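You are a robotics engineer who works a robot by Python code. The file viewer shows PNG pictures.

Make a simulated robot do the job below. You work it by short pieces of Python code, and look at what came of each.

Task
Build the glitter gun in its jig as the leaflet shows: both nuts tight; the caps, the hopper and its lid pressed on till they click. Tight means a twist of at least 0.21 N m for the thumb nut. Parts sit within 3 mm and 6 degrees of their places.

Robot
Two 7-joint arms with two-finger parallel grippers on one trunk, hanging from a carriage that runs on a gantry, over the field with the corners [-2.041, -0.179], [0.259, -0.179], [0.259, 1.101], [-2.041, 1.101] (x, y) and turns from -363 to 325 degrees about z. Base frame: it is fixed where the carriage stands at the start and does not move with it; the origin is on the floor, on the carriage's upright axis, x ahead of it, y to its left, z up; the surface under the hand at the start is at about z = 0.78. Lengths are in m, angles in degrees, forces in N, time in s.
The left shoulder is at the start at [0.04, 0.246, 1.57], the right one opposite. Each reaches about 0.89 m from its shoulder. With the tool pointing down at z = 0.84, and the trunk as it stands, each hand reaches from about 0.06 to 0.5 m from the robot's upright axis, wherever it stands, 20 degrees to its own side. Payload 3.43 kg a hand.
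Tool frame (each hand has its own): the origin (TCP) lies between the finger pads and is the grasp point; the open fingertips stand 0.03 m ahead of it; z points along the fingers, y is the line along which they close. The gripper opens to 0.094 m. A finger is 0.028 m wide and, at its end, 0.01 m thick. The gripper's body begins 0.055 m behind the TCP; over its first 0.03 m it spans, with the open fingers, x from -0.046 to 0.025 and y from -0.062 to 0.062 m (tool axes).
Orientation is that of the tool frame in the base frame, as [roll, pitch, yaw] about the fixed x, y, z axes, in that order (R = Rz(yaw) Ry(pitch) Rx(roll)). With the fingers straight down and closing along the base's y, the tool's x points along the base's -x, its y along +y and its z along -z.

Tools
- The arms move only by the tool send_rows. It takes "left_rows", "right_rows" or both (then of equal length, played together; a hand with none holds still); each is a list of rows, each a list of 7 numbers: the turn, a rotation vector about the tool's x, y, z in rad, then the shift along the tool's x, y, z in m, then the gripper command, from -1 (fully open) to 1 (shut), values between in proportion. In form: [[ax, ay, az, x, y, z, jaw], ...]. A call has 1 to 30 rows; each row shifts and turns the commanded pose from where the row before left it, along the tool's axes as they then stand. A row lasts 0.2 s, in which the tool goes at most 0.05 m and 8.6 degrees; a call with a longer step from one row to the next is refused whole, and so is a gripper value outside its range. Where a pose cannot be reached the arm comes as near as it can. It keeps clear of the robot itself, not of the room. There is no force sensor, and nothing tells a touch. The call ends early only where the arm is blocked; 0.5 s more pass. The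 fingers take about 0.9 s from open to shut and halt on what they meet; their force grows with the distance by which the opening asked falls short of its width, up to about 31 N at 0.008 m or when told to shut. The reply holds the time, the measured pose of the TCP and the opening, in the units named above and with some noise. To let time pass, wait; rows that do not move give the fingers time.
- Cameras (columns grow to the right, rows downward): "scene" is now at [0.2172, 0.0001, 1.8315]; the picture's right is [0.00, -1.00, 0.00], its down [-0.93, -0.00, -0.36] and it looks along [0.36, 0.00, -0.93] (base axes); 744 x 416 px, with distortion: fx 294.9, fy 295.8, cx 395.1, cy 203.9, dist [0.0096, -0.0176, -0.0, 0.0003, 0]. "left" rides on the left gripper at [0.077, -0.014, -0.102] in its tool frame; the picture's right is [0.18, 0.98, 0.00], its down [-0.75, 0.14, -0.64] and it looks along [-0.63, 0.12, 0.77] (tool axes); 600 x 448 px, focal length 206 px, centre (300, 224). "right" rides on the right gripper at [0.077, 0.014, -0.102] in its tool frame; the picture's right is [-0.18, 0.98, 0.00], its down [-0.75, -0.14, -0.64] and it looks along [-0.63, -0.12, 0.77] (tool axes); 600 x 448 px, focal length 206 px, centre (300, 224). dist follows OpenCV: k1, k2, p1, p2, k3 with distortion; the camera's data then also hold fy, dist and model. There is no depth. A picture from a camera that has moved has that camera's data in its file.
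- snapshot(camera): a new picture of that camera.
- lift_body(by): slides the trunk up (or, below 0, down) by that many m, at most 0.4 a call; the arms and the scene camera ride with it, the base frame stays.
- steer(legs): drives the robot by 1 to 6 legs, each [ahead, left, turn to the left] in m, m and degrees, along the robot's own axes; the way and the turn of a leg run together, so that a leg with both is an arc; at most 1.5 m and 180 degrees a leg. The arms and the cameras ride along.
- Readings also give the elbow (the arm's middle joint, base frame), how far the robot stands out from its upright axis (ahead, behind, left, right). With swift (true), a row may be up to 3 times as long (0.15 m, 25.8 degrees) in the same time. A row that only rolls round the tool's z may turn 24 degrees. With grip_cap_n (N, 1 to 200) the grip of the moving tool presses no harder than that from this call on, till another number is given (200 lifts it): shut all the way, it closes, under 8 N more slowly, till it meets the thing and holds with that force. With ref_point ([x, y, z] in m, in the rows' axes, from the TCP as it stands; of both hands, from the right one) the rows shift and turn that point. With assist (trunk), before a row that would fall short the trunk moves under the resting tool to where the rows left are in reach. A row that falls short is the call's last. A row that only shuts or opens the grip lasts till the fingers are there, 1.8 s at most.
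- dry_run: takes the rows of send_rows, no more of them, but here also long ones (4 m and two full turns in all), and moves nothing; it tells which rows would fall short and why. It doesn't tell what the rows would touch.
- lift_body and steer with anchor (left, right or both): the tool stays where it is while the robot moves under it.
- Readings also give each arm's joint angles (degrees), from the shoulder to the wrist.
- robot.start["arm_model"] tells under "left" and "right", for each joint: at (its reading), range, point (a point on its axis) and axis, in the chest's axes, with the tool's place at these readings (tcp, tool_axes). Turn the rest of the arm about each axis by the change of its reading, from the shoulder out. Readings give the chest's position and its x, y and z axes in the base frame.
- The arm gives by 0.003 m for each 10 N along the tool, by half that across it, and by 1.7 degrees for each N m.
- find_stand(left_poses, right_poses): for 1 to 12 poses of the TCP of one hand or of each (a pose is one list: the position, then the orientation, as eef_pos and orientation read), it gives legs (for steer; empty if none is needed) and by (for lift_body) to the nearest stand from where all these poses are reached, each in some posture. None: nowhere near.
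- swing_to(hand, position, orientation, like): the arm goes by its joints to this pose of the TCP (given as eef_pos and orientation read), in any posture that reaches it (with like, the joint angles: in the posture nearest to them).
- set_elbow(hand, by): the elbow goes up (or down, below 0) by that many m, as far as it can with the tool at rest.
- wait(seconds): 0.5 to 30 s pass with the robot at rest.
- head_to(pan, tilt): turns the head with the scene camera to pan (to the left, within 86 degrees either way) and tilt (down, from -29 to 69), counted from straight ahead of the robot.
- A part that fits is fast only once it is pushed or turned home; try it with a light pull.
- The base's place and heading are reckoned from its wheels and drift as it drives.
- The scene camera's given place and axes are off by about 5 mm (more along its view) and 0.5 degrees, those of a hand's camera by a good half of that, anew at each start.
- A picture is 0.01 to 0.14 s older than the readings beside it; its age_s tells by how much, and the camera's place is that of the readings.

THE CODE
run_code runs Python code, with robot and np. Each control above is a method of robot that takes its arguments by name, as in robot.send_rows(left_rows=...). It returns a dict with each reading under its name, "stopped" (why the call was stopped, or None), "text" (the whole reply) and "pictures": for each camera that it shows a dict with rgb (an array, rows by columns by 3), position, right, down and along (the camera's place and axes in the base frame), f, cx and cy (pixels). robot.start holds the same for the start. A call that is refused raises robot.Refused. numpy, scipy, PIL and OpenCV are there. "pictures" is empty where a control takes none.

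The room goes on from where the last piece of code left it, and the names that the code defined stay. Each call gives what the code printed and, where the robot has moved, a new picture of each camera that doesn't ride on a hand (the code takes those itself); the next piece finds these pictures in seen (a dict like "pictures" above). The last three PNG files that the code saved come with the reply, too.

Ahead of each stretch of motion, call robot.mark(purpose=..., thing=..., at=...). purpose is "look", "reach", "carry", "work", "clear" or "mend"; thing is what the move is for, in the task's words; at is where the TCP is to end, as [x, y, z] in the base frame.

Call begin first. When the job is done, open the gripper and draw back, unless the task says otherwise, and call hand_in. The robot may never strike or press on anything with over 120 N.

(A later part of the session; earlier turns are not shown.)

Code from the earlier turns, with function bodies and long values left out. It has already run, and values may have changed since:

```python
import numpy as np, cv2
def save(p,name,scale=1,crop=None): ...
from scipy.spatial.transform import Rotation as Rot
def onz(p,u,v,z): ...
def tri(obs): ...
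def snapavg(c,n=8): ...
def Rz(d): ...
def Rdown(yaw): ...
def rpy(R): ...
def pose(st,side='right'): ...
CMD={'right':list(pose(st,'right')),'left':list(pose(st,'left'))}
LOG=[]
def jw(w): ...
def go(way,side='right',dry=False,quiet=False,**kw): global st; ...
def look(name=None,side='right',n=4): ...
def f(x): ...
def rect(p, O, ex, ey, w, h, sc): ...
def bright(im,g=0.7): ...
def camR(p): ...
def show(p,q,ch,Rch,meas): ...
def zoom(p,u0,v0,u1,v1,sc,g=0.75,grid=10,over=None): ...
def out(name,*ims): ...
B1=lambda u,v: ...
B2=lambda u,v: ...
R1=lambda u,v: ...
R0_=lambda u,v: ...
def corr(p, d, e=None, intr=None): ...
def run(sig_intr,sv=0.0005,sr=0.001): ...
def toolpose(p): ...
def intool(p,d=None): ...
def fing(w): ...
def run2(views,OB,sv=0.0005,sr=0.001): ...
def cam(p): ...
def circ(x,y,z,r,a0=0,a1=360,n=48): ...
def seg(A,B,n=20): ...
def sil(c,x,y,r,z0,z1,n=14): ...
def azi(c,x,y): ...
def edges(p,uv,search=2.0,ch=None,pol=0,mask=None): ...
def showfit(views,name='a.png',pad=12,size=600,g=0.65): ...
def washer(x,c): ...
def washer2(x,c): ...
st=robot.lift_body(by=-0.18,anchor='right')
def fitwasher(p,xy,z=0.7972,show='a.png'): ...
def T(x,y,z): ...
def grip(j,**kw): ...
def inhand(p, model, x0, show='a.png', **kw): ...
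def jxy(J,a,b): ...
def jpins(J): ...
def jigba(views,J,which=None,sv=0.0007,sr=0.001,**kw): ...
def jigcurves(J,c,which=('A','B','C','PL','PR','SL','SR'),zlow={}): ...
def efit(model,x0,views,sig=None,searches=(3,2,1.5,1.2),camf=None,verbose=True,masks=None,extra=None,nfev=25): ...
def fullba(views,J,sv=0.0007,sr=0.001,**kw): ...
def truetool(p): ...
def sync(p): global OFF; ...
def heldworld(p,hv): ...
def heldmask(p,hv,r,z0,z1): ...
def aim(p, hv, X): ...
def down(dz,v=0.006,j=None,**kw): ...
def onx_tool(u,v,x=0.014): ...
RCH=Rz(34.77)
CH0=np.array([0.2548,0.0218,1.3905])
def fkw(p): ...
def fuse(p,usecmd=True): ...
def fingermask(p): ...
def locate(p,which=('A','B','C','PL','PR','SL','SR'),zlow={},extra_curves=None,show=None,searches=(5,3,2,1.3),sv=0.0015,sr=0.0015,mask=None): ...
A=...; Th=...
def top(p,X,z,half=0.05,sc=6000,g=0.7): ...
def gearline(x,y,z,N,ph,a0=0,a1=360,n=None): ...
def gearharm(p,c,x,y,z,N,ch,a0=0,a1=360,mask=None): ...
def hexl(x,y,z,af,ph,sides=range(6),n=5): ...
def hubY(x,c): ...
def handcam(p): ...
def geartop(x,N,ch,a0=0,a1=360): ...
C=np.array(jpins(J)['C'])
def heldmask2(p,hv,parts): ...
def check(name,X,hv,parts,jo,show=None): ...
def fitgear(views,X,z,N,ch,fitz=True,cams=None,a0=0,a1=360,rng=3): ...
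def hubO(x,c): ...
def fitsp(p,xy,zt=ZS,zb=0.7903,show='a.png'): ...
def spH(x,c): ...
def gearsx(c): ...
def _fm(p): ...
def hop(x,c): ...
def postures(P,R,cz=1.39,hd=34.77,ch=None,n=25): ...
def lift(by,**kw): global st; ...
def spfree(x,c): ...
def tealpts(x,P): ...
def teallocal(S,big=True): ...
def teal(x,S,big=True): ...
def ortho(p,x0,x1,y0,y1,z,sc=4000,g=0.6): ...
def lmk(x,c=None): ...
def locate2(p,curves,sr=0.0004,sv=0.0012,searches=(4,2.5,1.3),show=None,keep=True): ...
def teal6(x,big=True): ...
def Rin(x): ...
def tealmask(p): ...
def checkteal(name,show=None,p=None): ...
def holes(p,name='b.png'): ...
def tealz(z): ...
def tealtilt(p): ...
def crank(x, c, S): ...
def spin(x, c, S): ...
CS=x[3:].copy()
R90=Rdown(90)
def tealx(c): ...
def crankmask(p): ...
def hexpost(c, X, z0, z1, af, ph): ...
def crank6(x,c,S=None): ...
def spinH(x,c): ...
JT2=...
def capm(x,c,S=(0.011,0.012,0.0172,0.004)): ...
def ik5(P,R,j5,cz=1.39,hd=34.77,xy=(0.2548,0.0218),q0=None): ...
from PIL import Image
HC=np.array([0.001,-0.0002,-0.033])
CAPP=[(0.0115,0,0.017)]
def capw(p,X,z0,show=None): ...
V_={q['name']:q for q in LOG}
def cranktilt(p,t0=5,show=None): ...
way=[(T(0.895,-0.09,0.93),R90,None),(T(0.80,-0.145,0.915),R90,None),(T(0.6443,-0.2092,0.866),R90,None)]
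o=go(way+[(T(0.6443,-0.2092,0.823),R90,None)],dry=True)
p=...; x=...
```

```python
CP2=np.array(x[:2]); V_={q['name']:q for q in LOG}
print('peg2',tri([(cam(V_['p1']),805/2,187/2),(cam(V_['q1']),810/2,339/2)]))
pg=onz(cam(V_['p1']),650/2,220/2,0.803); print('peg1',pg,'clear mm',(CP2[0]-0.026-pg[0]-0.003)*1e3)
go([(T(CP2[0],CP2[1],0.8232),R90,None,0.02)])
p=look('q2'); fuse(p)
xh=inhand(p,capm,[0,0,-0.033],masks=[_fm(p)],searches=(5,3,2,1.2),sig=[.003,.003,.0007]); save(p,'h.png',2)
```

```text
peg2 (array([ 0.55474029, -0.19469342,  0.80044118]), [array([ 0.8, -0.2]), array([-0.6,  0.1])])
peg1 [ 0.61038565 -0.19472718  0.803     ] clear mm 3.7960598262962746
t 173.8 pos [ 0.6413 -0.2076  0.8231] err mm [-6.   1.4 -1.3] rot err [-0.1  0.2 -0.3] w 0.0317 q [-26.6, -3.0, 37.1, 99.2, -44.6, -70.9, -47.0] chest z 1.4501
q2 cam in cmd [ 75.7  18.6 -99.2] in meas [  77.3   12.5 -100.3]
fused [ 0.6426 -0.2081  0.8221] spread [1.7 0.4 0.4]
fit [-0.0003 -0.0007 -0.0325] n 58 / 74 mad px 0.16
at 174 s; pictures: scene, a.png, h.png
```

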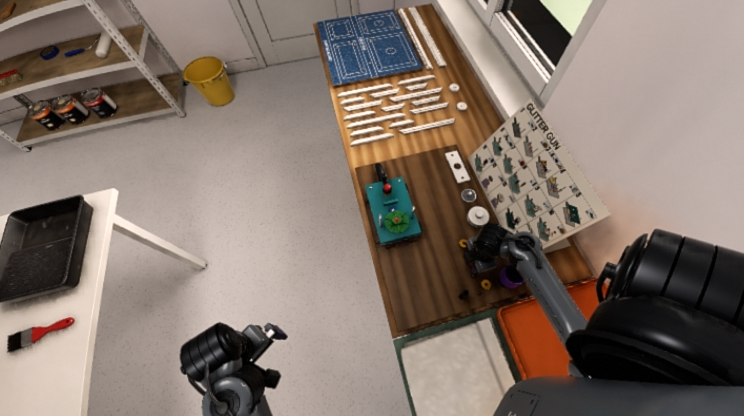

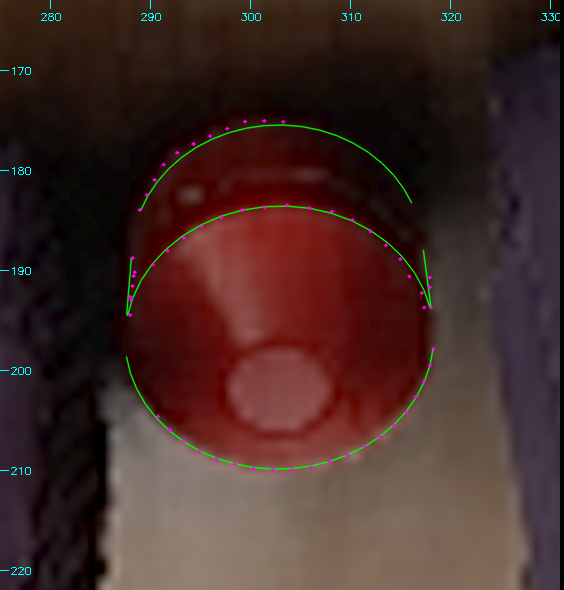

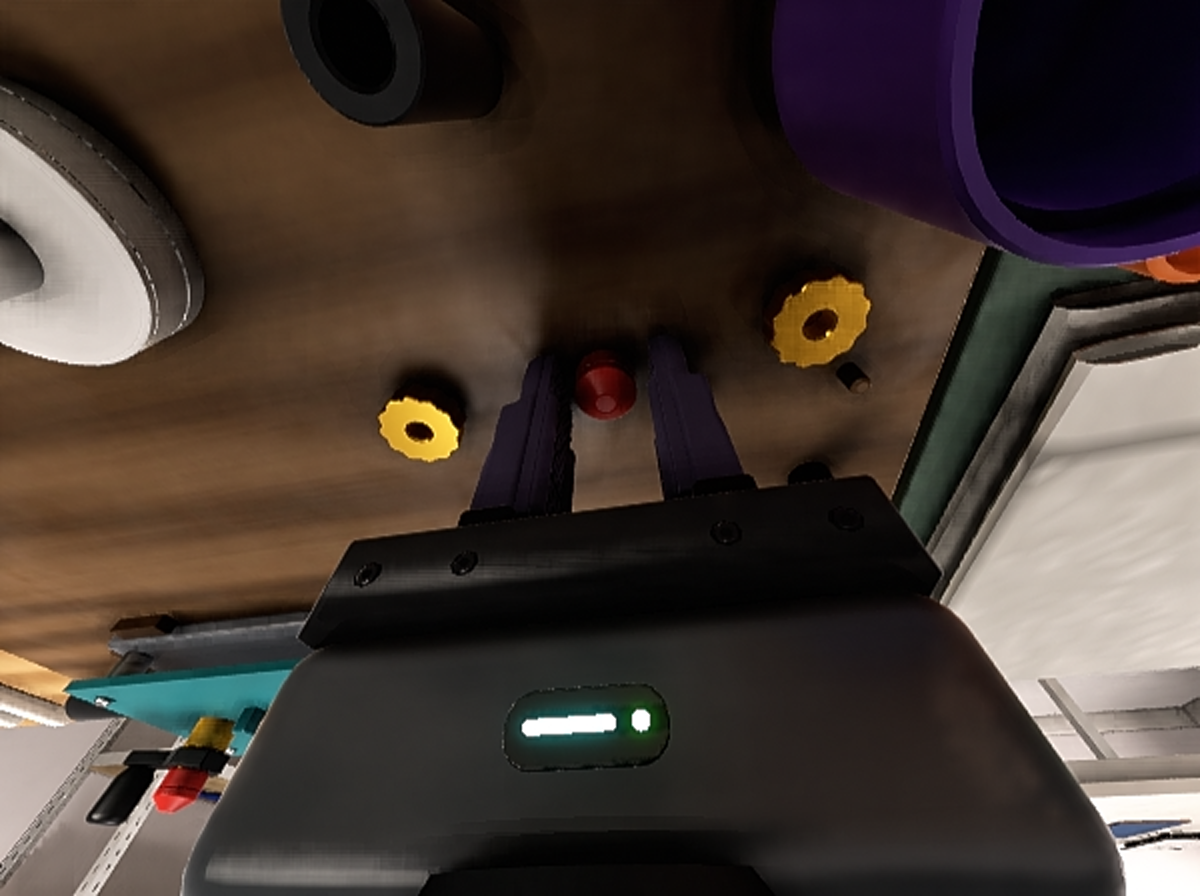

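```python
grip(1.0)
p=look('q3'); fuse(p)
xh=inhand(p,capm,xh+[0,0.0005,0],masks=[_fm(p)],searches=(3,2,1.2),sig=[.003,.003,.0003],show='b.png')
HC=np.array([xh[0],-0.0002,xh[2]])
robot.mark(purpose='carry',thing='second red cap',at=[A[0],A[1],0.888])
OFF=np.array([-0.0023,0.0025,-0.001])
hov=Th([A[0],A[1],A[2]+0.014],R90,HC)
way=[(CMD['right'][0]+[0.004,0.003,0.03],None,None),(T(0.745,-0.06,0.915),R90,None),(T(0.795,-0.018,0.92),R90,None),(hov+[0,0,0.006],R90,None),(hov,R90,None)]
o=go(way,dry=True)
if 'every row' in o['text']:
    go(way)
    p,d=check('q4',A,HC,CAPP,JT2,show='a.png')
    xh=inhand(p,capm,HC,masks=[_fm(p)],searches=(3,2,1.2),sig=[.003,.003,.0003],show='b.png')
```

```text
t 174.5 pos [ 0.6427 -0.2077  0.8236] err mm [-4.6  1.3 -0.8] rot err [-0.1  0.2 -0.3] w 0.0208 q [-26.5, -3.1, 37.2, 99.4, -44.8, -71.0, -47.0] chest z 1.4501
q3 cam in cmd [ 75.2  20.1 -99.8] in meas [  76.8   15.4 -100.4]
fused [ 0.6428 -0.2077  0.8227] spread [1.5 0.6 0.5]
fit [-0.0007 -0.0001 -0.0326] n 28 / 74 mad px 0.17
10 rows: every row is in reach
t 177.0 pos [ 0.8336 -0.0125  0.9084] err mm [-3.3  2.  -0.5] rot err [ 0.2  0.1 -0.2] w 0.0208 q [9.1, 2.3, 23.4, 82.0, -42.3, -91.9, -36.1] chest z 1.4501
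q4 cam in cmd [  75.4   20.  -100.2] in meas [  77.1   16.6 -100.9]
locate [0.   0.05 0.03] [ 2.63  1.97 -0.42] n 217 mad 0.39 tool [ 0.8338 -0.0106  0.9071] -cmd [-3.   3.9 -1.8]
held-target mm [-0.84  1.54 13.2 ]
fit [-0.0008 -0.0003 -0.0325] n 35 / 74 mad px 0.41
at 177 s; pictures: scene, a.png, b.png
```

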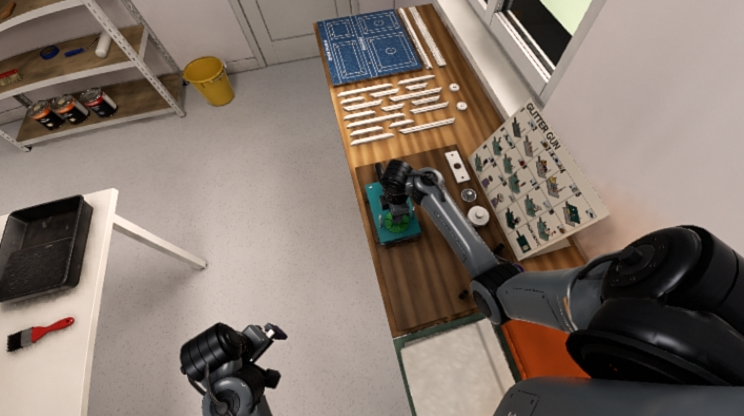

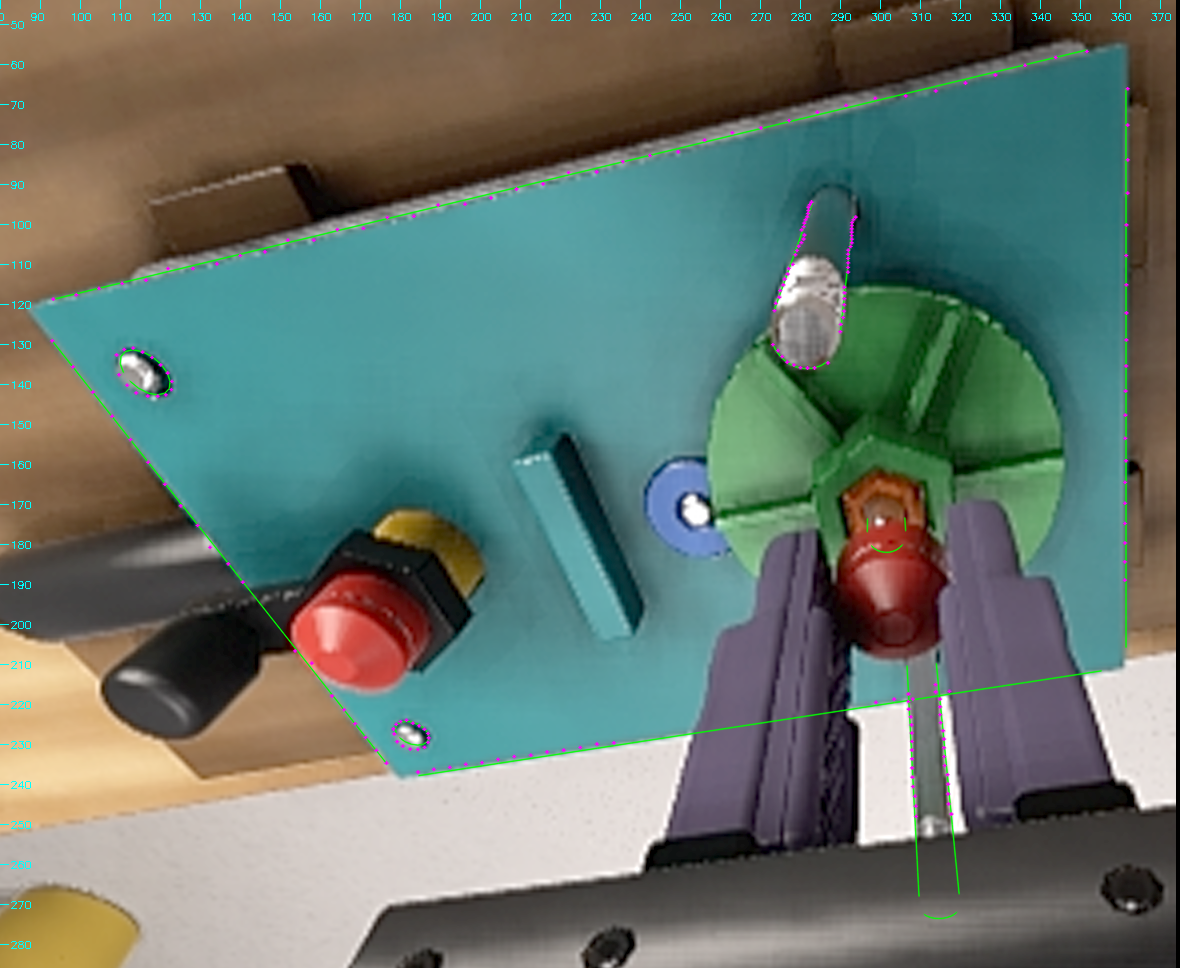

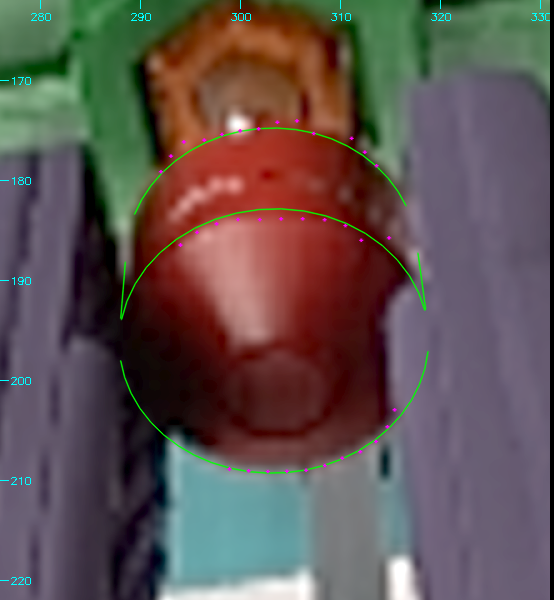

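```python
go([(aim(p,HC,A+[0,0,0.0025]),R90,None,0.007)])
p,d=check('q5',A,HC,CAPP,JT2)
```

```text
t 177.6 pos [ 0.8333 -0.0139  0.8962] err mm [-4.4  2.2 -2. ] rot err [ 0.2  0.2 -0.2] w 0.0208 q [8.9, 3.7, 21.9, 79.8, -41.6, -89.5, -35.6] chest z 1.4501
q5 cam in cmd [ 75.4  18.8 -99.7] in meas [  77.3   14.5 -101.9]
locate [-0.06 -0.02 -0.02] [2.69 2.31 0.95] n 216 mad 0.43 tool [ 0.8357 -0.012   0.8972] -cmd [-2.   4.1 -1. ]
held-target mm [0.98 0.12 3.25]
at 178 s; pictures: scene
```

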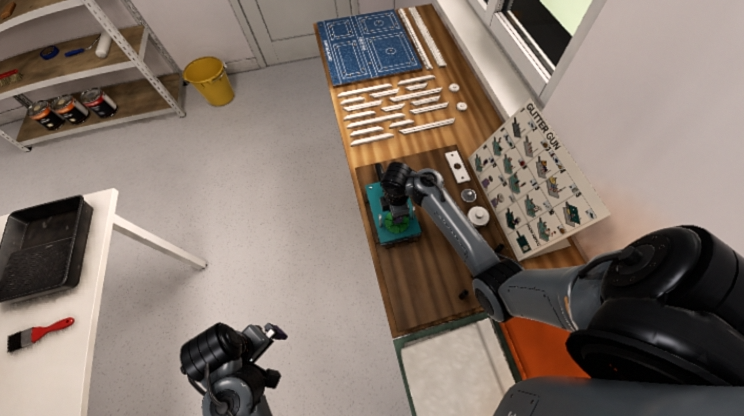

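```python
robot.mark(purpose='work',thing='second red cap',at=[A[0],A[1],0.884])
P0=CMD['right'][0]+[-0.0008,-0.0001,0]
go([(P0+[0,0,-0.0015],R90,None),(P0+[0,0,-0.010],R90,None,0.003)])
p,d=check('q6',A,HC,CAPP,JT2)
out('a.png',zoom(p,250,130,350,225,8,g=0.6))
```

```text
t 178.8 pos [ 0.833  -0.0133  0.8873] err mm [-3.9  2.9 -0.9] rot err [ 0.4  0.1 -0.2] w 0.0208 q [8.6, 4.7, 20.6, 78.3, -40.8, -87.4, -35.3] chest z 1.4501
q6 cam in cmd [ 74.9  17.7 -99.4] in meas [  77.1   13.7 -100.8]
locate [-0.01 -0.04  0.01] [1.29 1.72 0.05] n 196 mad 0.3 tool [ 0.8348 -0.0119  0.8862] -cmd [-2.1  4.2 -2. ]
held-target mm [ 0.16  0.25 -7.74]
at 179 s; pictures: scene, a.png
```

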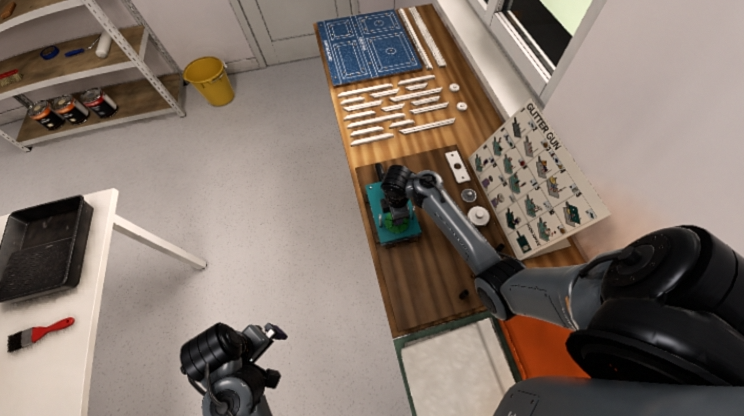

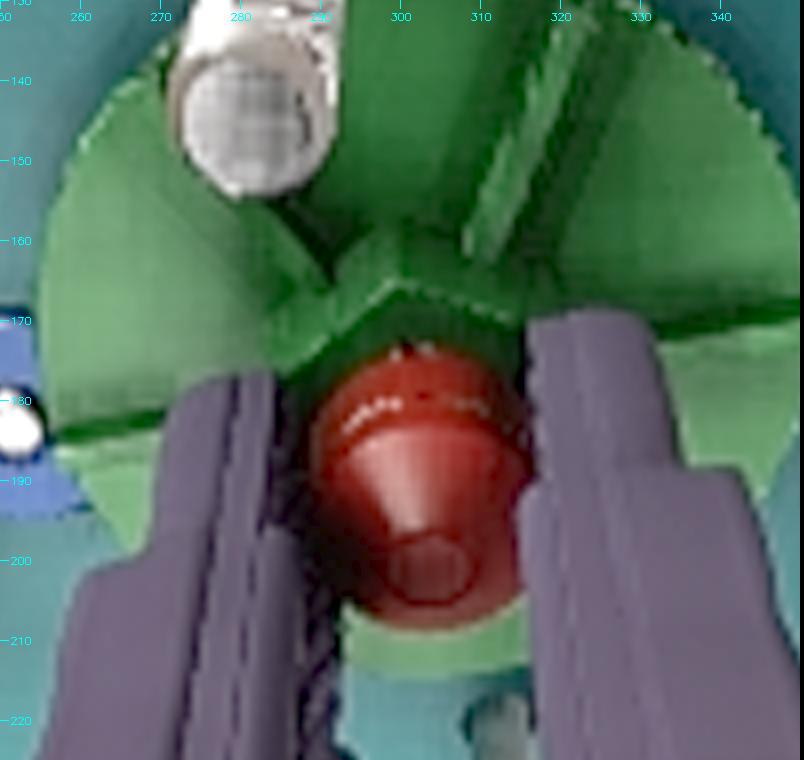

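```python
down(0.0105,0.0025)
p,d=check('q7',A,HC,CAPP,JT2)
capw({q['name']:q for q in LOG}['q6'],A,0.854); capw(p,A,0.852)
down(-0.007,0.004)
robot.mark(purpose='work',thing='second red cap (light pull)',at=[A[0],A[1],0.892])
go([(CMD['right'][0],None,None),(CMD['right'][0],None,None),(CMD['right'][0]+[0,0,0.0095],None,None,0.002)],grip_cap_n=2)
p,d=check('q8',A,HC,CAPP,JT2); capw(p,A,0.853,show='b.png')
out('a.png',zoom(p,250,130,350,225,8,g=0.6))
```

```text
t 179.9 pos [ 0.8342 -0.013   0.8846] err mm [-2.7  3.2  6.9] rot err [ 0.4  0.3 -0.1] w 0.021 q [8.7, 4.9, 20.4, 77.7, -40.8, -87.0, -35.3] chest z 1.4504
q7 cam in cmd [  75.3   17.4 -108.6] in meas [  77.8   15.1 -102.2]
locate [-0.02 -0.06  0.05] [ 1.53  2.35 -0.58] n 197 mad 0.39 tool [ 0.835  -0.0115  0.8844] -cmd [-1.9  4.7  6.7]
held-target mm [ 0.27  0.8  -9.53]
q6 cap rel. to pin top mm [ 0.24 -0.01 -7.49] n 36 mad 0.35
q7 cap rel. to pin top mm [ 0.34  0.   -8.42] n 36 mad 0.38
t 180.5 pos [ 0.8341 -0.0131  0.8845] err mm [-2.8  3.1 -0.2] rot err [ 0.5  0.2 -0.1] w 0.0208 q [8.6, 4.8, 20.5, 78.0, -40.8, -87.0, -35.3] chest z 1.4491
t 182.2 pos [ 0.8329 -0.0161  0.8923] err mm [-4.   0.1 -1.9] rot err [ 0.   0.3 -0.1] w 0.0218 q [8.7, 4.3, 21.3, 79.1, -41.4, -88.7, -35.5] chest z 1.45
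q8 cam in cmd [ 76.   17.2 -98.8] in meas [  76.1   13.6 -100.6]
locate [-0.01 -0.06 -0.01] [ 1.29  0.62 -0.24] n 198 mad 0.34 tool [ 0.8349 -0.0146  0.8909] -cmd [-2.   1.6 -3.3]
held-target mm [ 0.19 -2.57 -3.02]
q8 cap rel. to pin top mm [ 0.16 -0.   -8.72] n 40 mad 0.5
at 182 s; pictures: scene, b.png, a.png
```

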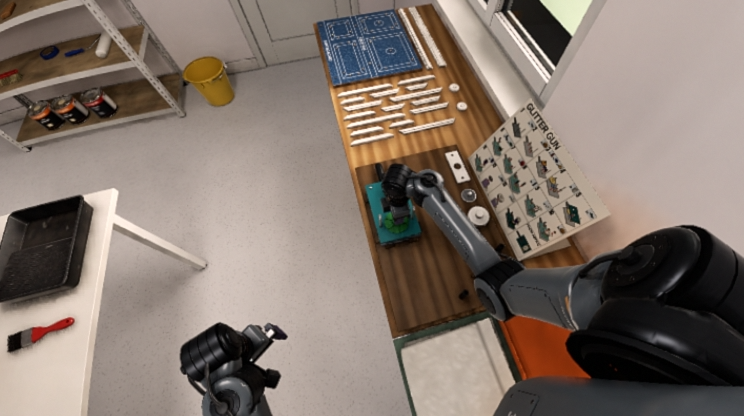

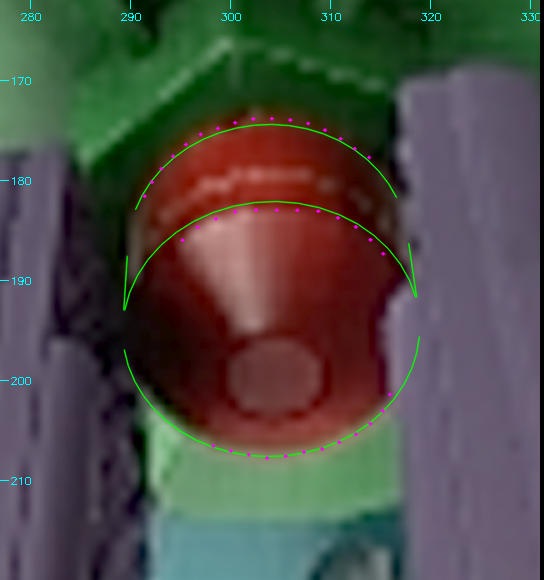

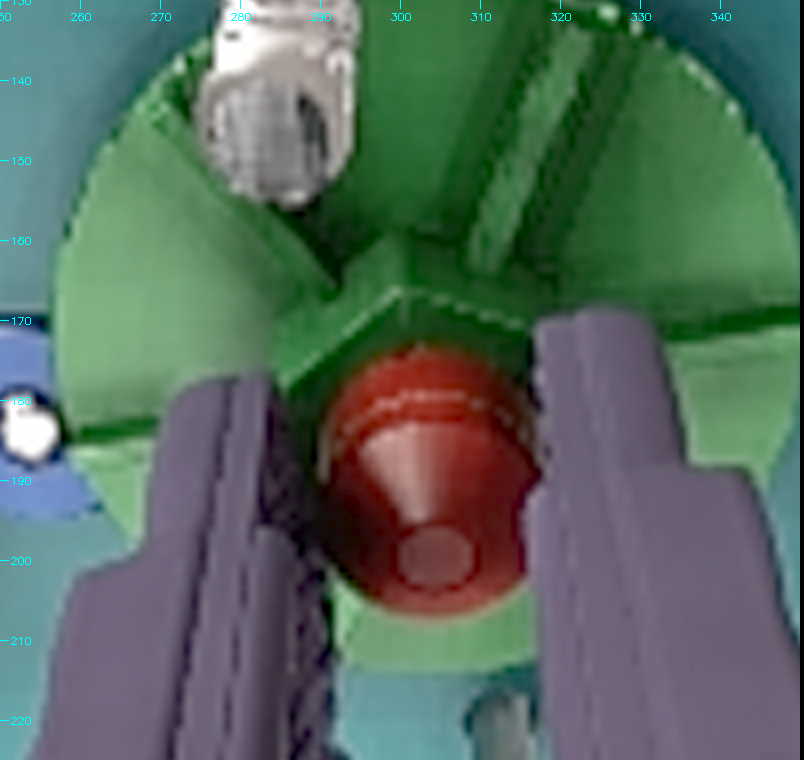

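```python
V_={q['name']:q for q in LOG}
def tubem(x,c,bottom=False):
    # x: cx,cy,ztop,ro,ri
    a=azi(c,x[0],x[1]); o=[circ(x[0],x[1],x[2],x[3],n=36),circ(x[0],x[1],x[2],x[4],n=28)]+sil(c,x[0],x[1],x[3],x[2]-0.057,x[2]-0.003,16)
    return o
vs=[V_[n] for n in('q1','q2','k1','k2')]
T2=efit(tubem,[0.659,-0.296,0.851,0.008,0.005],vs,masks=[_fm(q) for q in vs],searches=(6,4,2,1.2)); showfit(vs,'a.png',size=380,g=0.45)
vs=[V_[n] for n in('p1','p2','e1')]
T1=efit(tubem,[0.5633,-0.1418,0.851,0.008,0.005],vs,masks=[_fm(q) for q in vs],searches=(6,4,2,1.2)); showfit(vs,'b.png',size=450,g=0.45)
pts=dict(tube2=(0.659,-0.296,0.868),tube1=(0.563,-0.142,0.868),nut1=(0.715,-0.207,0.823),nut2=(0.574,-0.222,0.823),hop=(0.569,-0.288,0.885),PLlow=(0.835,0.04,0.906),PLhi=(0.835,0.04,1.0),PRhi=(0.835,-0.066,1.0),lid=(0.835,-0.013,1.03),lid0=(0.8,-0.29,0.83),sieve=(0.87,-0.29,0.825))
for hd,y0,cz in((25,-0.10,1.47),(22,-0.11,1.47)):
    print('stand',hd,y0,cz)
    for k,P_ in pts.items():
        s=''
        for j5 in (0,-20,-42):
            q,e,el=ik5(P_,Rdown(80),j5,cz,hd,(0.257,y0),q0=np.array([-10,0,20,100,j5,-80,-10-j5-50.]))
            s+=f' | j5 {j5}: el y {el[1]:.2f} x {el[0]:.2f} j3 {q[2]:.0f} j4 {q[3]:.0f} j6 {q[5]:.0f} j7 {q[6]:.0f}'+(' X' if e>1e-3 else '')
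        print(k.ljust(6),s)
    for cz_ in (1.36,1.33,1.30):
        q,e,el=ik5((1.004,-0.2985,0.822),Rdown(0),0,cz_,hd,(0.257,y0),q0=np.array([30,0,0,50,0,-80,0.])); print('bridge',cz_,np.round(q),round(e,4))
```

```text
fit [ 0.6622 -0.2989  0.847   0.0091  0.0056] n 276 / 384 mad px 0.49
fit [ 0.5616 -0.1407  0.8499  0.0088  0.0051] n 212 / 288 mad px 0.5
stand 25 -0.1 1.47
tube2   | j5 0: el y -0.21 x -0.04 j3 21 j4 102 j6 -82 j7 -78 | j5 -20: el y -0.23 x -0.05 j3 24 j4 102 j6 -81 j7 -59 | j5 -42: el y -0.25 x -0.04 j3 24 j4 100 j6 -80 j7 -37
tube1   | j5 0: el y -0.29 x -0.07 j3 -18 j4 106 j6 -80 j7 -35 | j5 -20: el y -0.30 x -0.06 j3 -16 j4 105 j6 -80 j7 -16 | j5 -42: el y -0.32 x -0.04 j3 -17 j4 103 j6 -78 j7 7
nut1    | j5 0: el y -0.24 x 0.03 j3 8 j4 83 j6 -76 j7 -63 | j5 -20: el y -0.28 x 0.03 j3 6 j4 82 j6 -75 j7 -41 | j5 -42: el y -0.32 x 0.05 j3 -0 j4 79 j6 -71 j7 -14
nut2    | j5 0: el y -0.25 x -0.10 j3 -0 j4 100 j6 -71 j7 -55 | j5 -20: el y -0.30 x -0.09 j3 -4 j4 100 j6 -70 j7 -28 | j5 -42: el y -0.39 x -0.03 j3 -19 j4 98 j6 -63 j7 12
hop     | j5 0: el y -0.19 x -0.13 j3 15 j4 115 j6 -78 j7 -74 | j5 -20: el y -0.21 x -0.13 j3 18 j4 114 j6 -78 j7 -54 | j5 -42: el y -0.25 x -0.12 j3 18 j4 113 j6 -77 j7 -30
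PLlow   | j5 0: el y -0.20 x 0.25 j3 -11 j4 44 j6 -78 j7 -42 | j5 -20: el y -0.22 x 0.26 j3 -14 j4 42 j6 -76 j7 -22 | j5 -42: el y -0.23 x 0.29 j3 -23 j4 33 j6 -67 j7 3
PLhi    | j5 0: el y -0.20 x 0.23 j3 -12 j4 65 j6 -95 j7 -42 | j5 -20: el y -0.20 x 0.24 j3 -8 j4 64 j6 -94 j7 -25 | j5 -42: el y -0.21 x 0.25 j3 -4 j4 59 j6 -93 j7 -6
PRhi    | j5 0: el y -0.24 x 0.18 j3 -4 j4 81 j6 -100 j7 -51 | j5 -20: el y -0.23 x 0.18 j3 2 j4 80 j6 -100 j7 -37 | j5 -42: el y -0.22 x 0.19 j3 9 j4 77 j6 -101 j7 -20
lid     | j5 0: el y -0.22 x 0.21 j3 -8 j4 78 j6 -102 j7 -46 | j5 -20: el y -0.21 x 0.21 j3 -2 j4 77 j6 -103 j7 -32 | j5 -42: el y -0.20 x 0.22 j3 5 j4 74 j6 -103 j7 -15
lid0    | j5 0: el y -0.27 x 0.09 j3 23 j4 72 j6 -76 j7 -78 | j5 -20: el y -0.30 x 0.09 j3 21 j4 71 j6 -75 j7 -57 | j5 -42: el y -0.34 x 0.10 j3 14 j4 67 j6 -70 j7 -30
sieve   | j5 0: el y -0.30 x 0.17 j3 22 j4 52 j6 -71 j7 -78 | j5 -20: el y -0.33 x 0.17 j3 16 j4 50 j6 -69 j7 -56 | j5 -42: el y -0.37 x 0.18 j3 2 j4 44 j6 -60 j7 -27
bridge 1.36 [ 47.  18.  16.  21.   0. -71.   1.] 0.0
bridge 1.33 [ 41.  17.  18.  36.   0. -80.   1.] 0.0
bridge 1.3 [ 39.  16.  19.  44.   0. -86.   1.] 0.0
stand 22 -0.11 1.47
tube2   | j5 0: el y -0.22 x -0.04 j3 15 j4 101 j6 -82 j7 -74 | j5 -20: el y -0.24 x -0.04 j3 18 j4 100 j6 -82 j7 -56 | j5 -42: el y -0.26 x -0.03 j3 19 j4 98 j6 -80 j7 -34
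tube1   | j5 0: el y -0.29 x -0.05 j3 -22 j4 103 j6 -81 j7 -34 | j5 -20: el y -0.30 x -0.04 j3 -20 j4 103 j6 -81 j7 -15 | j5 -42: el y -0.32 x -0.02 j3 -20 j4 101 j6 -79 j7 7
nut1    | j5 0: el y -0.25 x 0.05 j3 3 j4 81 j6 -76 j7 -61 | j5 -20: el y -0.28 x 0.05 j3 1 j4 80 j6 -75 j7 -39 | j5 -42: el y -0.32 x 0.07 j3 -6 j4 77 j6 -70 j7 -12
nut2    | j5 0: el y -0.26 x -0.08 j3 -6 j4 99 j6 -72 j7 -52 | j5 -20: el y -0.31 x -0.07 j3 -9 j4 98 j6 -71 j7 -26 | j5 -42: el y -0.38 x -0.02 j3 -21 j4 96 j6 -65 j7 9
hop     | j5 0: el y -0.21 x -0.12 j3 9 j4 113 j6 -80 j7 -69 | j5 -20: el y -0.23 x -0.12 j3 12 j4 113 j6 -79 j7 -50 | j5 -42: el y -0.26 x -0.11 j3 13 j4 112 j6 -78 j7 -27
PLlow   | j5 0: el y -0.18 x 0.27 j3 -13 j4 34 j6 -73 j7 -41 | j5 -20: el y -0.19 x 0.28 j3 -18 j4 30 j6 -71 j7 -21 | j5 -42: el y -0.18 x 0.32 j3 -36 j4 11 j6 -52 j7 6 X
PLhi    | j5 0: el y -0.18 x 0.25 j3 -14 j4 58 j6 -92 j7 -41 | j5 -20: el y -0.19 x 0.25 j3 -11 j4 57 j6 -92 j7 -24 | j5 -42: el y -0.20 x 0.27 j3 -10 j4 52 j6 -90 j7 -4
PRhi    | j5 0: el y -0.22 x 0.19 j3 -7 j4 77 j6 -99 j7 -50 | j5 -20: el y -0.22 x 0.20 j3 -2 j4 76 j6 -99 j7 -35 | j5 -42: el y -0.22 x 0.21 j3 4 j4 72 j6 -99 j7 -18
lid     | j5 0: el y -0.21 x 0.22 j3 -11 j4 73 j6 -101 j7 -45 | j5 -20: el y -0.20 x 0.22 j3 -6 j4 72 j6 -101 j7 -30 | j5 -42: el y -0.20 x 0.23 j3 1 j4 68 j6 -101 j7 -13
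lid0    | j5 0: el y -0.27 x 0.11 j3 17 j4 69 j6 -76 j7 -75 | j5 -20: el y -0.30 x 0.11 j3 15 j4 68 j6 -75 j7 -54 | j5 -42: el y -0.34 x 0.12 j3 7 j4 64 j6 -69 j7 -28
sieve   | j5 0: el y -0.29 x 0.19 j3 17 j4 48 j6 -70 j7 -76 | j5 -20: el y -0.32 x 0.19 j3 11 j4 46 j6 -68 j7 -54 | j5 -42: el y -0.36 x 0.21 j3 -6 j4 38 j6 -57 j7 -24
bridge 1.36 [ 53.  16.  12.  10.   0. -64.   2.] 0.0344
bridge 1.33 [ 47.  15.  13.  27.   0. -76.   2.] 0.0
bridge 1.3 [ 44.  14.  14.  38.   0. -84.   2.] 0.0
at 182 s; pictures: a.png, b.png
```

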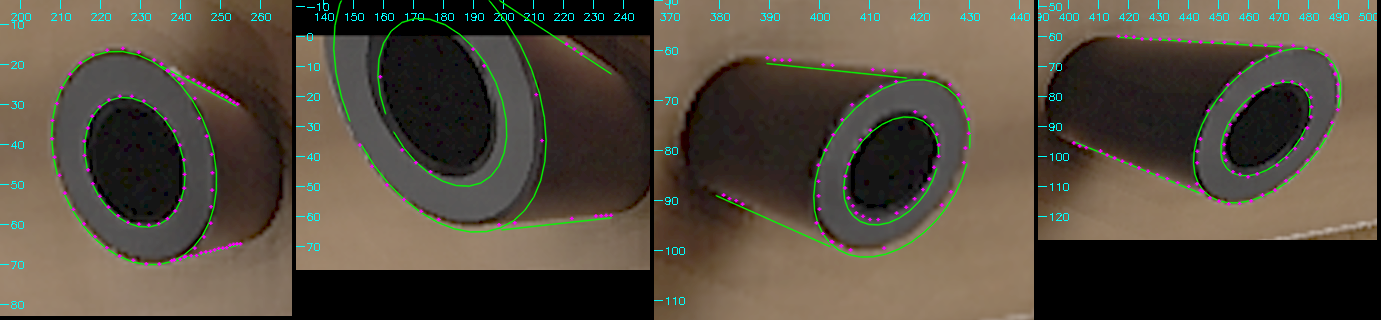

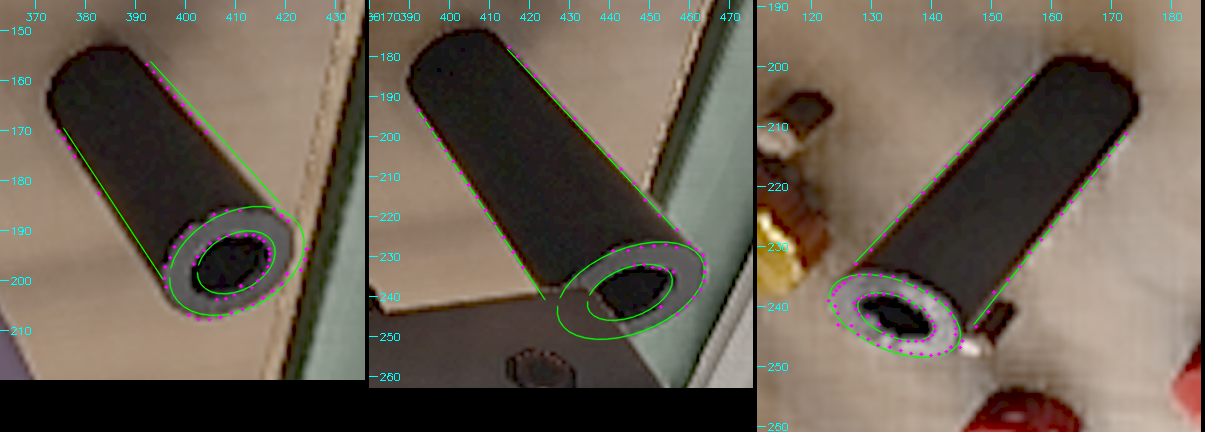

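```python
print(robot.start['text'][:1500])
pp=robot.start['pictures']
Image.fromarray(pp['scene']['rgb']).resize((1488,832),Image.BICUBIC).save('s.png')
pl=snapavg('left',3); Image.fromarray(bright(pl['rgb'],0.7)).resize((1200,896),Image.BICUBIC).save('l.png')
Image.fromarray(bright(V_['e1']['rgb'],0.7)).resize((1200,896),Image.BICUBIC).save('e.png')
```

```text
t: 0.0
left_eef_pos: [0.4456, 0.129, 1.1075]
left_orientation: [179.9, 0.0, -180.0]
left_gripper_width: 0.0941
left_joint angles: [5.5, -1.4, -16.4, 99.2, 0.9, -104.8, 15.6]
left_elbow: [0.101, 0.2288, 1.2363]
right_eef_pos: [0.5142, -0.29, 1.086]
right_orientation: [180.0, -0.1, -180.0]
right_gripper_width: 0.0941
right_joint angles: [14.5, 1.2, 5.7, 84.6, -1.7, -99.2, -4.2]
right_elbow: [0.1561, -0.256, 1.251]
trunk travel left (down, up): [-0.723, 0.058]
robot x, y, heading: [-0.0003, -0.0047, 0.1]
stands out: [0.561, 0.094, 0.305, 0.353]
chest position: [-0.0006, 0.0005, 1.5687]
chest axes: [[1.0, 0.0, 0.0], [0.0, 1.0, 0.0], [0.0, 0.0, 1.0]]
head pan, tilt: [0.1, 68.8]
at 182 s; pictures: s.png, l.png, e.png
```

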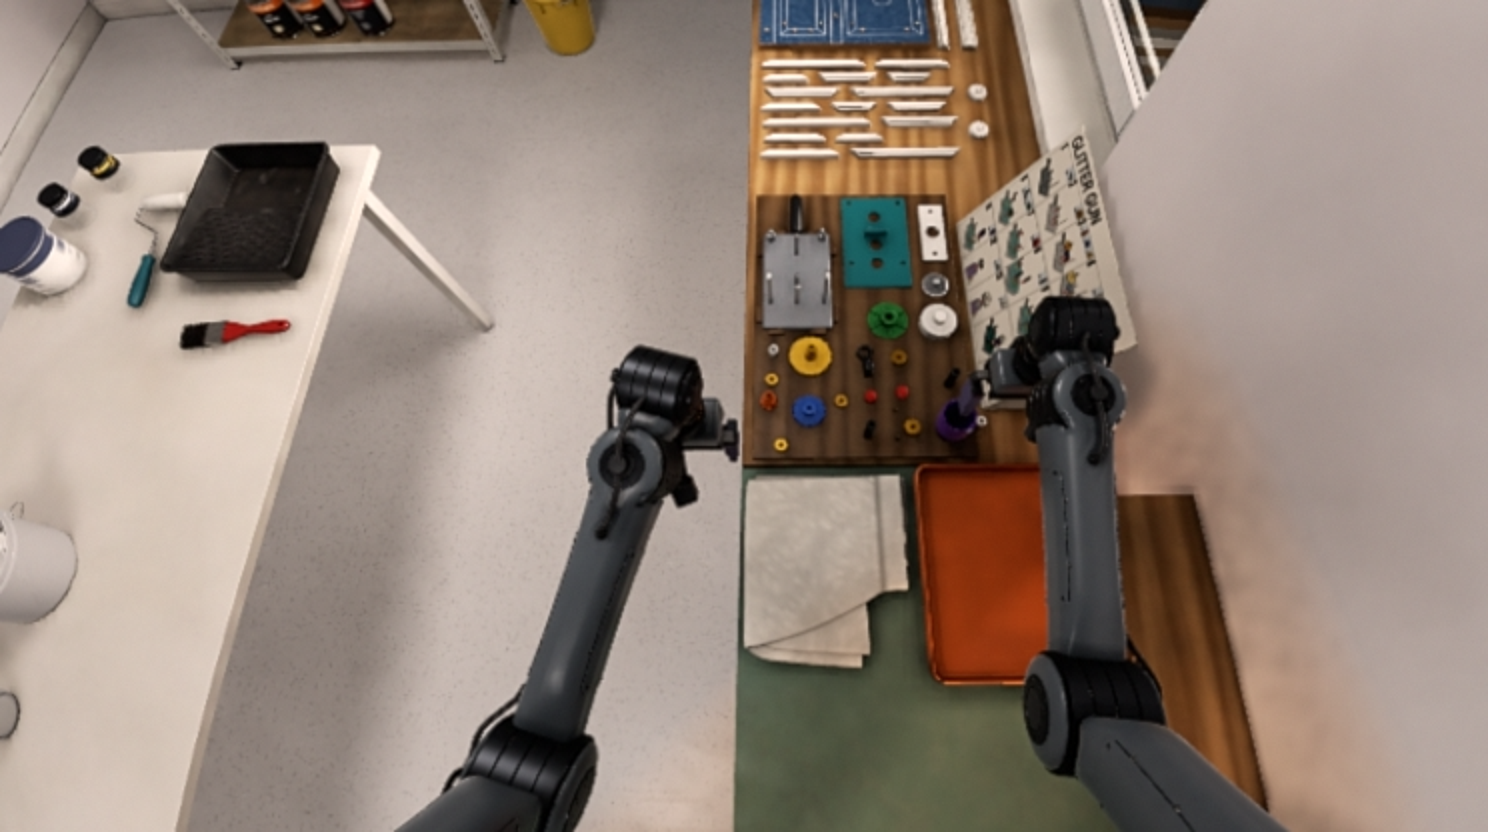

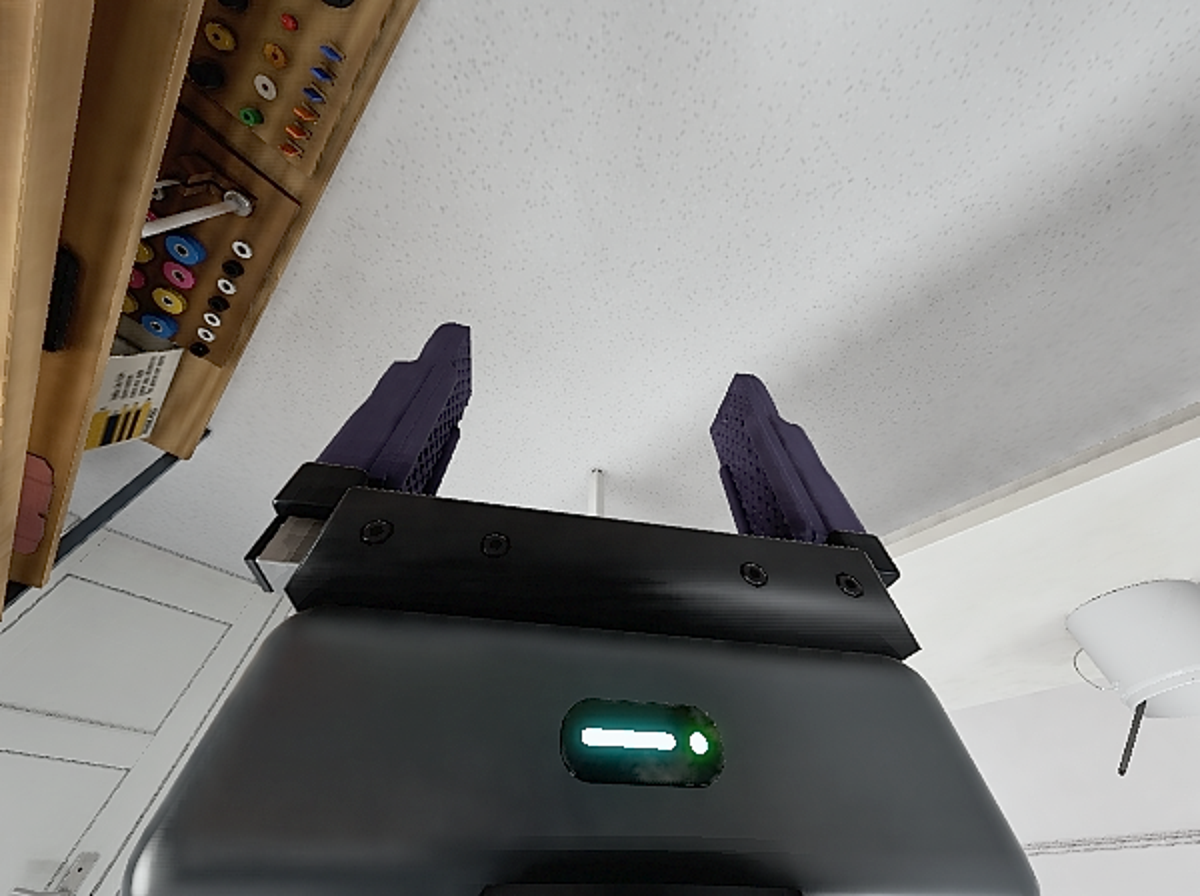

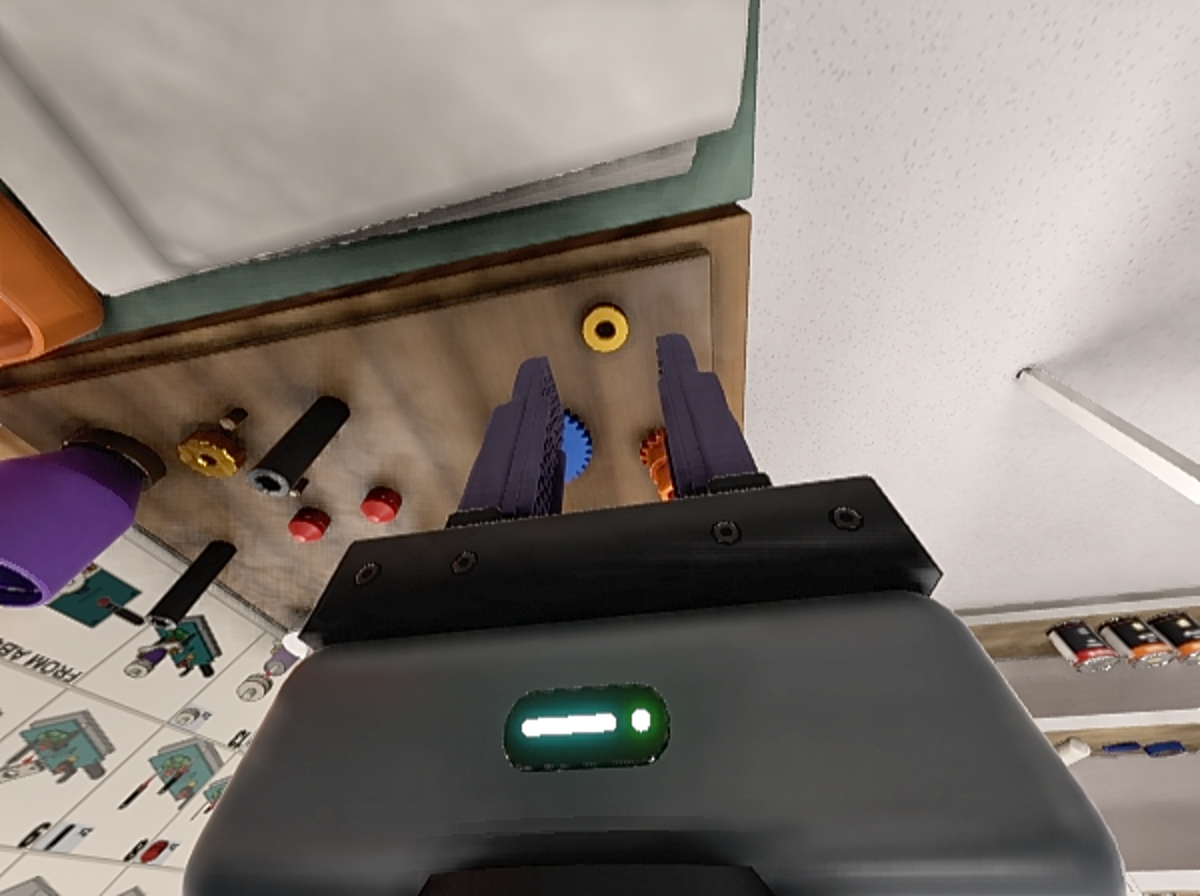

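```python
robot.mark(purpose='clear',thing='second red cap',at=[A[0],A[1],0.965])
OFF=np.array([-0.0022,0.003,-0.0018])
go([(CMD['right'][0]+[0,0,0.004],None,jw(0.034)),(T(A[0],A[1]-0.002,0.965),R90,None,0.036)],grip_cap_n=200)
p=look('q9'); locate(p,**JT2); capw(p,A,0.853); save(p,'h.png',2)
def chestpose(s): 
    ax=np.array(s['chest axes']); return np.array(s['chest position'],float),np.degrees(np.arctan2(ax[0,1],ax[0,0]))
def steer(legs,**kw):
    global st,RCH,CH0
    c0,h0=chestpose(st); st=robot.steer(legs=legs,**kw); c1,h1=chestpose(st); D=Rz(h1-h0)
    for s_ in('left','right'):
        if kw.get('anchor') in(s_,'both'): continue
        CMD[s_]=[D@(CMD[s_][0]-c0)+c1,D@CMD[s_][1]]
    print('steer',st['stopped'],st['robot x, y, heading'],c1,h1)
    Pm,Rm=pose(st); print('tcp',Pm,'err',np.round((Pm-CMD['right'][0])*1e3,1),np.round(np.degrees(Rot.from_matrix(Rm@CMD['right'][1].T).as_rotvec()),2),st['right_joint angles'])
print(RCH,CH0,chestpose(st))
robot.mark(purpose='reach',thing='first black tube',at=[0.661,-0.298,0.868])
dW=np.array([-0.001,-0.1224,0]); dl=Rz(-29.8)@dW
steer([[float(dl[0]),float(dl[1]),-9.7]])
print(st['text'])
```

```text
t 183.4 pos [ 0.8335 -0.0172  0.9656] err mm [-3.5  0.5 -1.2] rot err [0.  0.2 0. ] w 0.0339 q [11.8, -4.2, 30.8, 91.4, -45.0, -103.5, -40.7] chest z 1.45
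q9 cam in cmd [  75.7   17.9 -101.2] in meas [  76.2   14.8 -102.3]
locate [-0.03 -0.   -0.01] [ 1.43  2.26 -0.15] n 264 mad 0.31 tool [ 0.8344 -0.0143  0.9659] -cmd [-2.6  3.5 -0.9]
q9 cap rel. to pin top mm [ 0.14  0.03 -7.36] n 73 mad 0.32
[[ 0.82144792 -0.57028354  0.        ]
 [ 0.57028354  0.82144792  0.        ]
 [ 0.          0.          1.        ]] [0.2548 0.0218 1.3905] (array([0.2534, 0.0209, 1.45  ]), np.float64(34.76907324218953))
steer None [0.2501, -0.1023, 25.1] [ 0.2522 -0.1004  1.4495] 24.883982571298297
tcp [ 0.8159 -0.2366  0.9656] err [-4.6  2.1 -0.7] [0.03 0.2  0.09] [11.8, -4.2, 30.8, 91.3, -45.0, -103.5, -40.7]
t: 184.9
left_eef_pos: [0.6016, 0.2039, 0.9866]
left_orientation: [179.9, 0.0, -155.2]
left_gripper_width: 0.0941
left_joint angles: [5.5, -1.3, -16.6, 99.2, 1.3, -104.9, 15.4]
left_elbow: [0.2472, 0.1497, 1.115]
right_eef_pos: [0.8159, -0.2366, 0.9656]
right_orientation: [179.8, 0.0, -99.8]
right_gripper_width: 0.0339
right_joint angles: [11.8, -4.2, 30.8, 91.3, -45.0, -103.5, -40.7]
right_elbow: [0.4749, -0.2574, 1.1244]
trunk travel left (down, up): [-0.602, 0.179]
robot x, y, heading: [0.2501, -0.1023, 25.1]
stands out: [0.508, 0.094, 0.305, 0.442]
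chest position: [0.2522, -0.1004, 1.4495]
chest axes: [[0.9072, 0.4208, -0.0001], [-0.4208, 0.9072, -0.0003], [0.0, 0.0003, 1.0]]
head pan, tilt: [-50.1, 62.0]
at 185 s; pictures: scene, h.png
```

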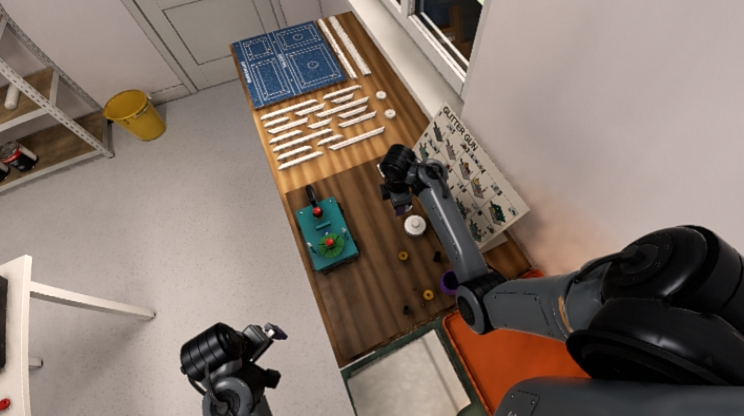

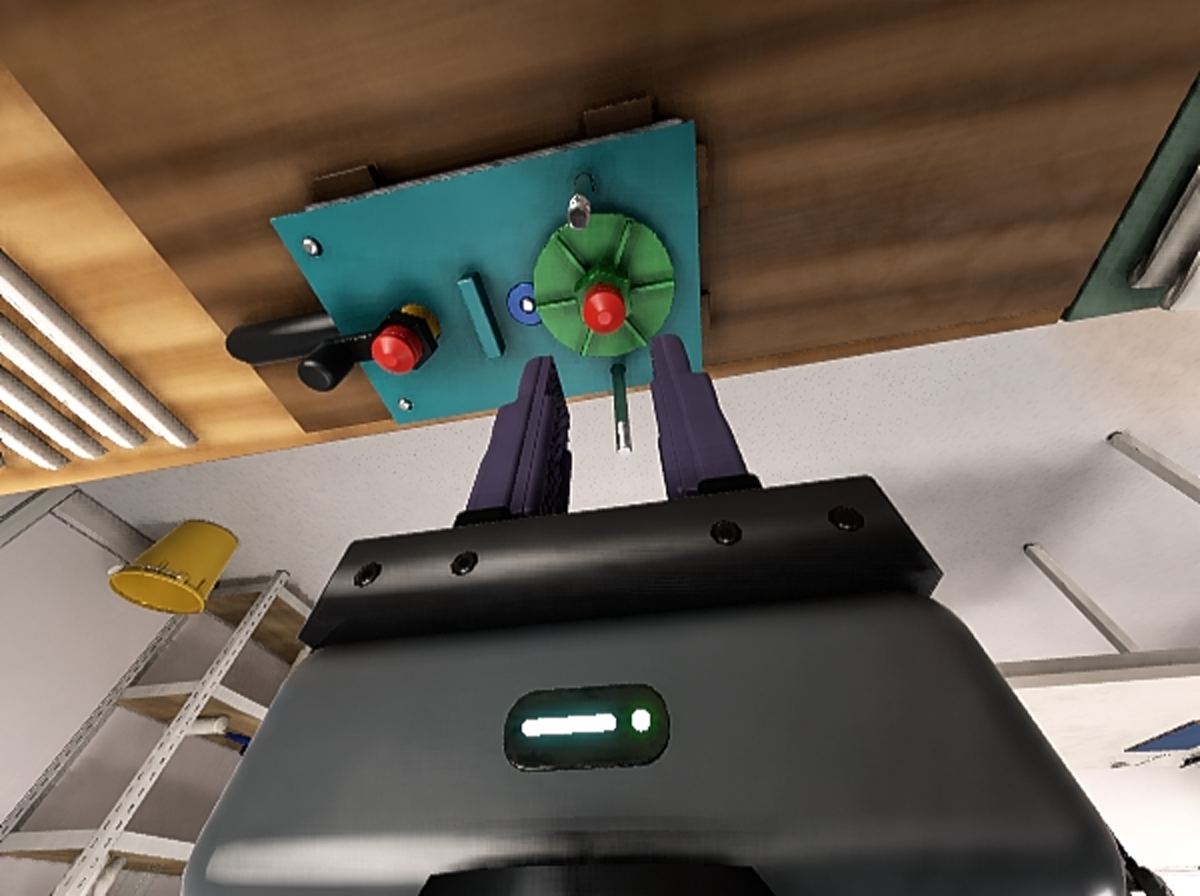

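```python
RCH=Rz(24.884); CH0=np.array([0.2536,-0.0995,1.3905])
R80=CMD['right'][1].copy(); print(np.degrees(np.arctan2(-R80[1,0],-R80[0,0])))
p=look('r1b',n=8); fuse(p); save(p,'g.png',2)
R80=Rdown(80.0)
way=[(T(0.661,-0.298,0.905),R80,jw(0.034))]
o=go(way+[(T(0.661,-0.298,0.866),R80,None)],dry=True)
if 'every row' in o['text']:
    go(way)
    p=look('r2'); fuse(p); save(p,'h.png',2)
    x=efit(tubem,[0.661,-0.298,0.849,0.0088,0.0053],[p],masks=[_fm(p)],searches=(8,5,3,2,1.2),sig=[.005,.005,.0005,.001,.001]); showfit([p],'a.png',g=0.45)
```

```text
80.11490932910876
r1b cam in cmd [  76.1   18.1 -101.1] in meas [  77.3   13.7 -101.8]
fused [ 0.8168 -0.2371  0.965 ] spread [1.  0.9 0.7]
5 rows: every row is in reach
t 186.8 pos [ 0.6592 -0.2973  0.9041] err mm [-5.5  2.3 -2.2] rot err [0.05 0.3  0.1 ] w 0.0339 q [-13.3, -12.2, 36.6, 109.0, -50.4, -92.1, -43.1] chest z 1.4495
r2 cam in cmd [ 77.9  19.9 -99.4] in meas [  79.1   14.7 -101.5]
fused [ 0.66   -0.2985  0.9038] spread [1.7 0.9 0.2]
fit [ 0.6619 -0.2972  0.849   0.009   0.0053] n 95 / 96 mad px 0.23
at 187 s; pictures: scene, g.png, h.png, a.png
```

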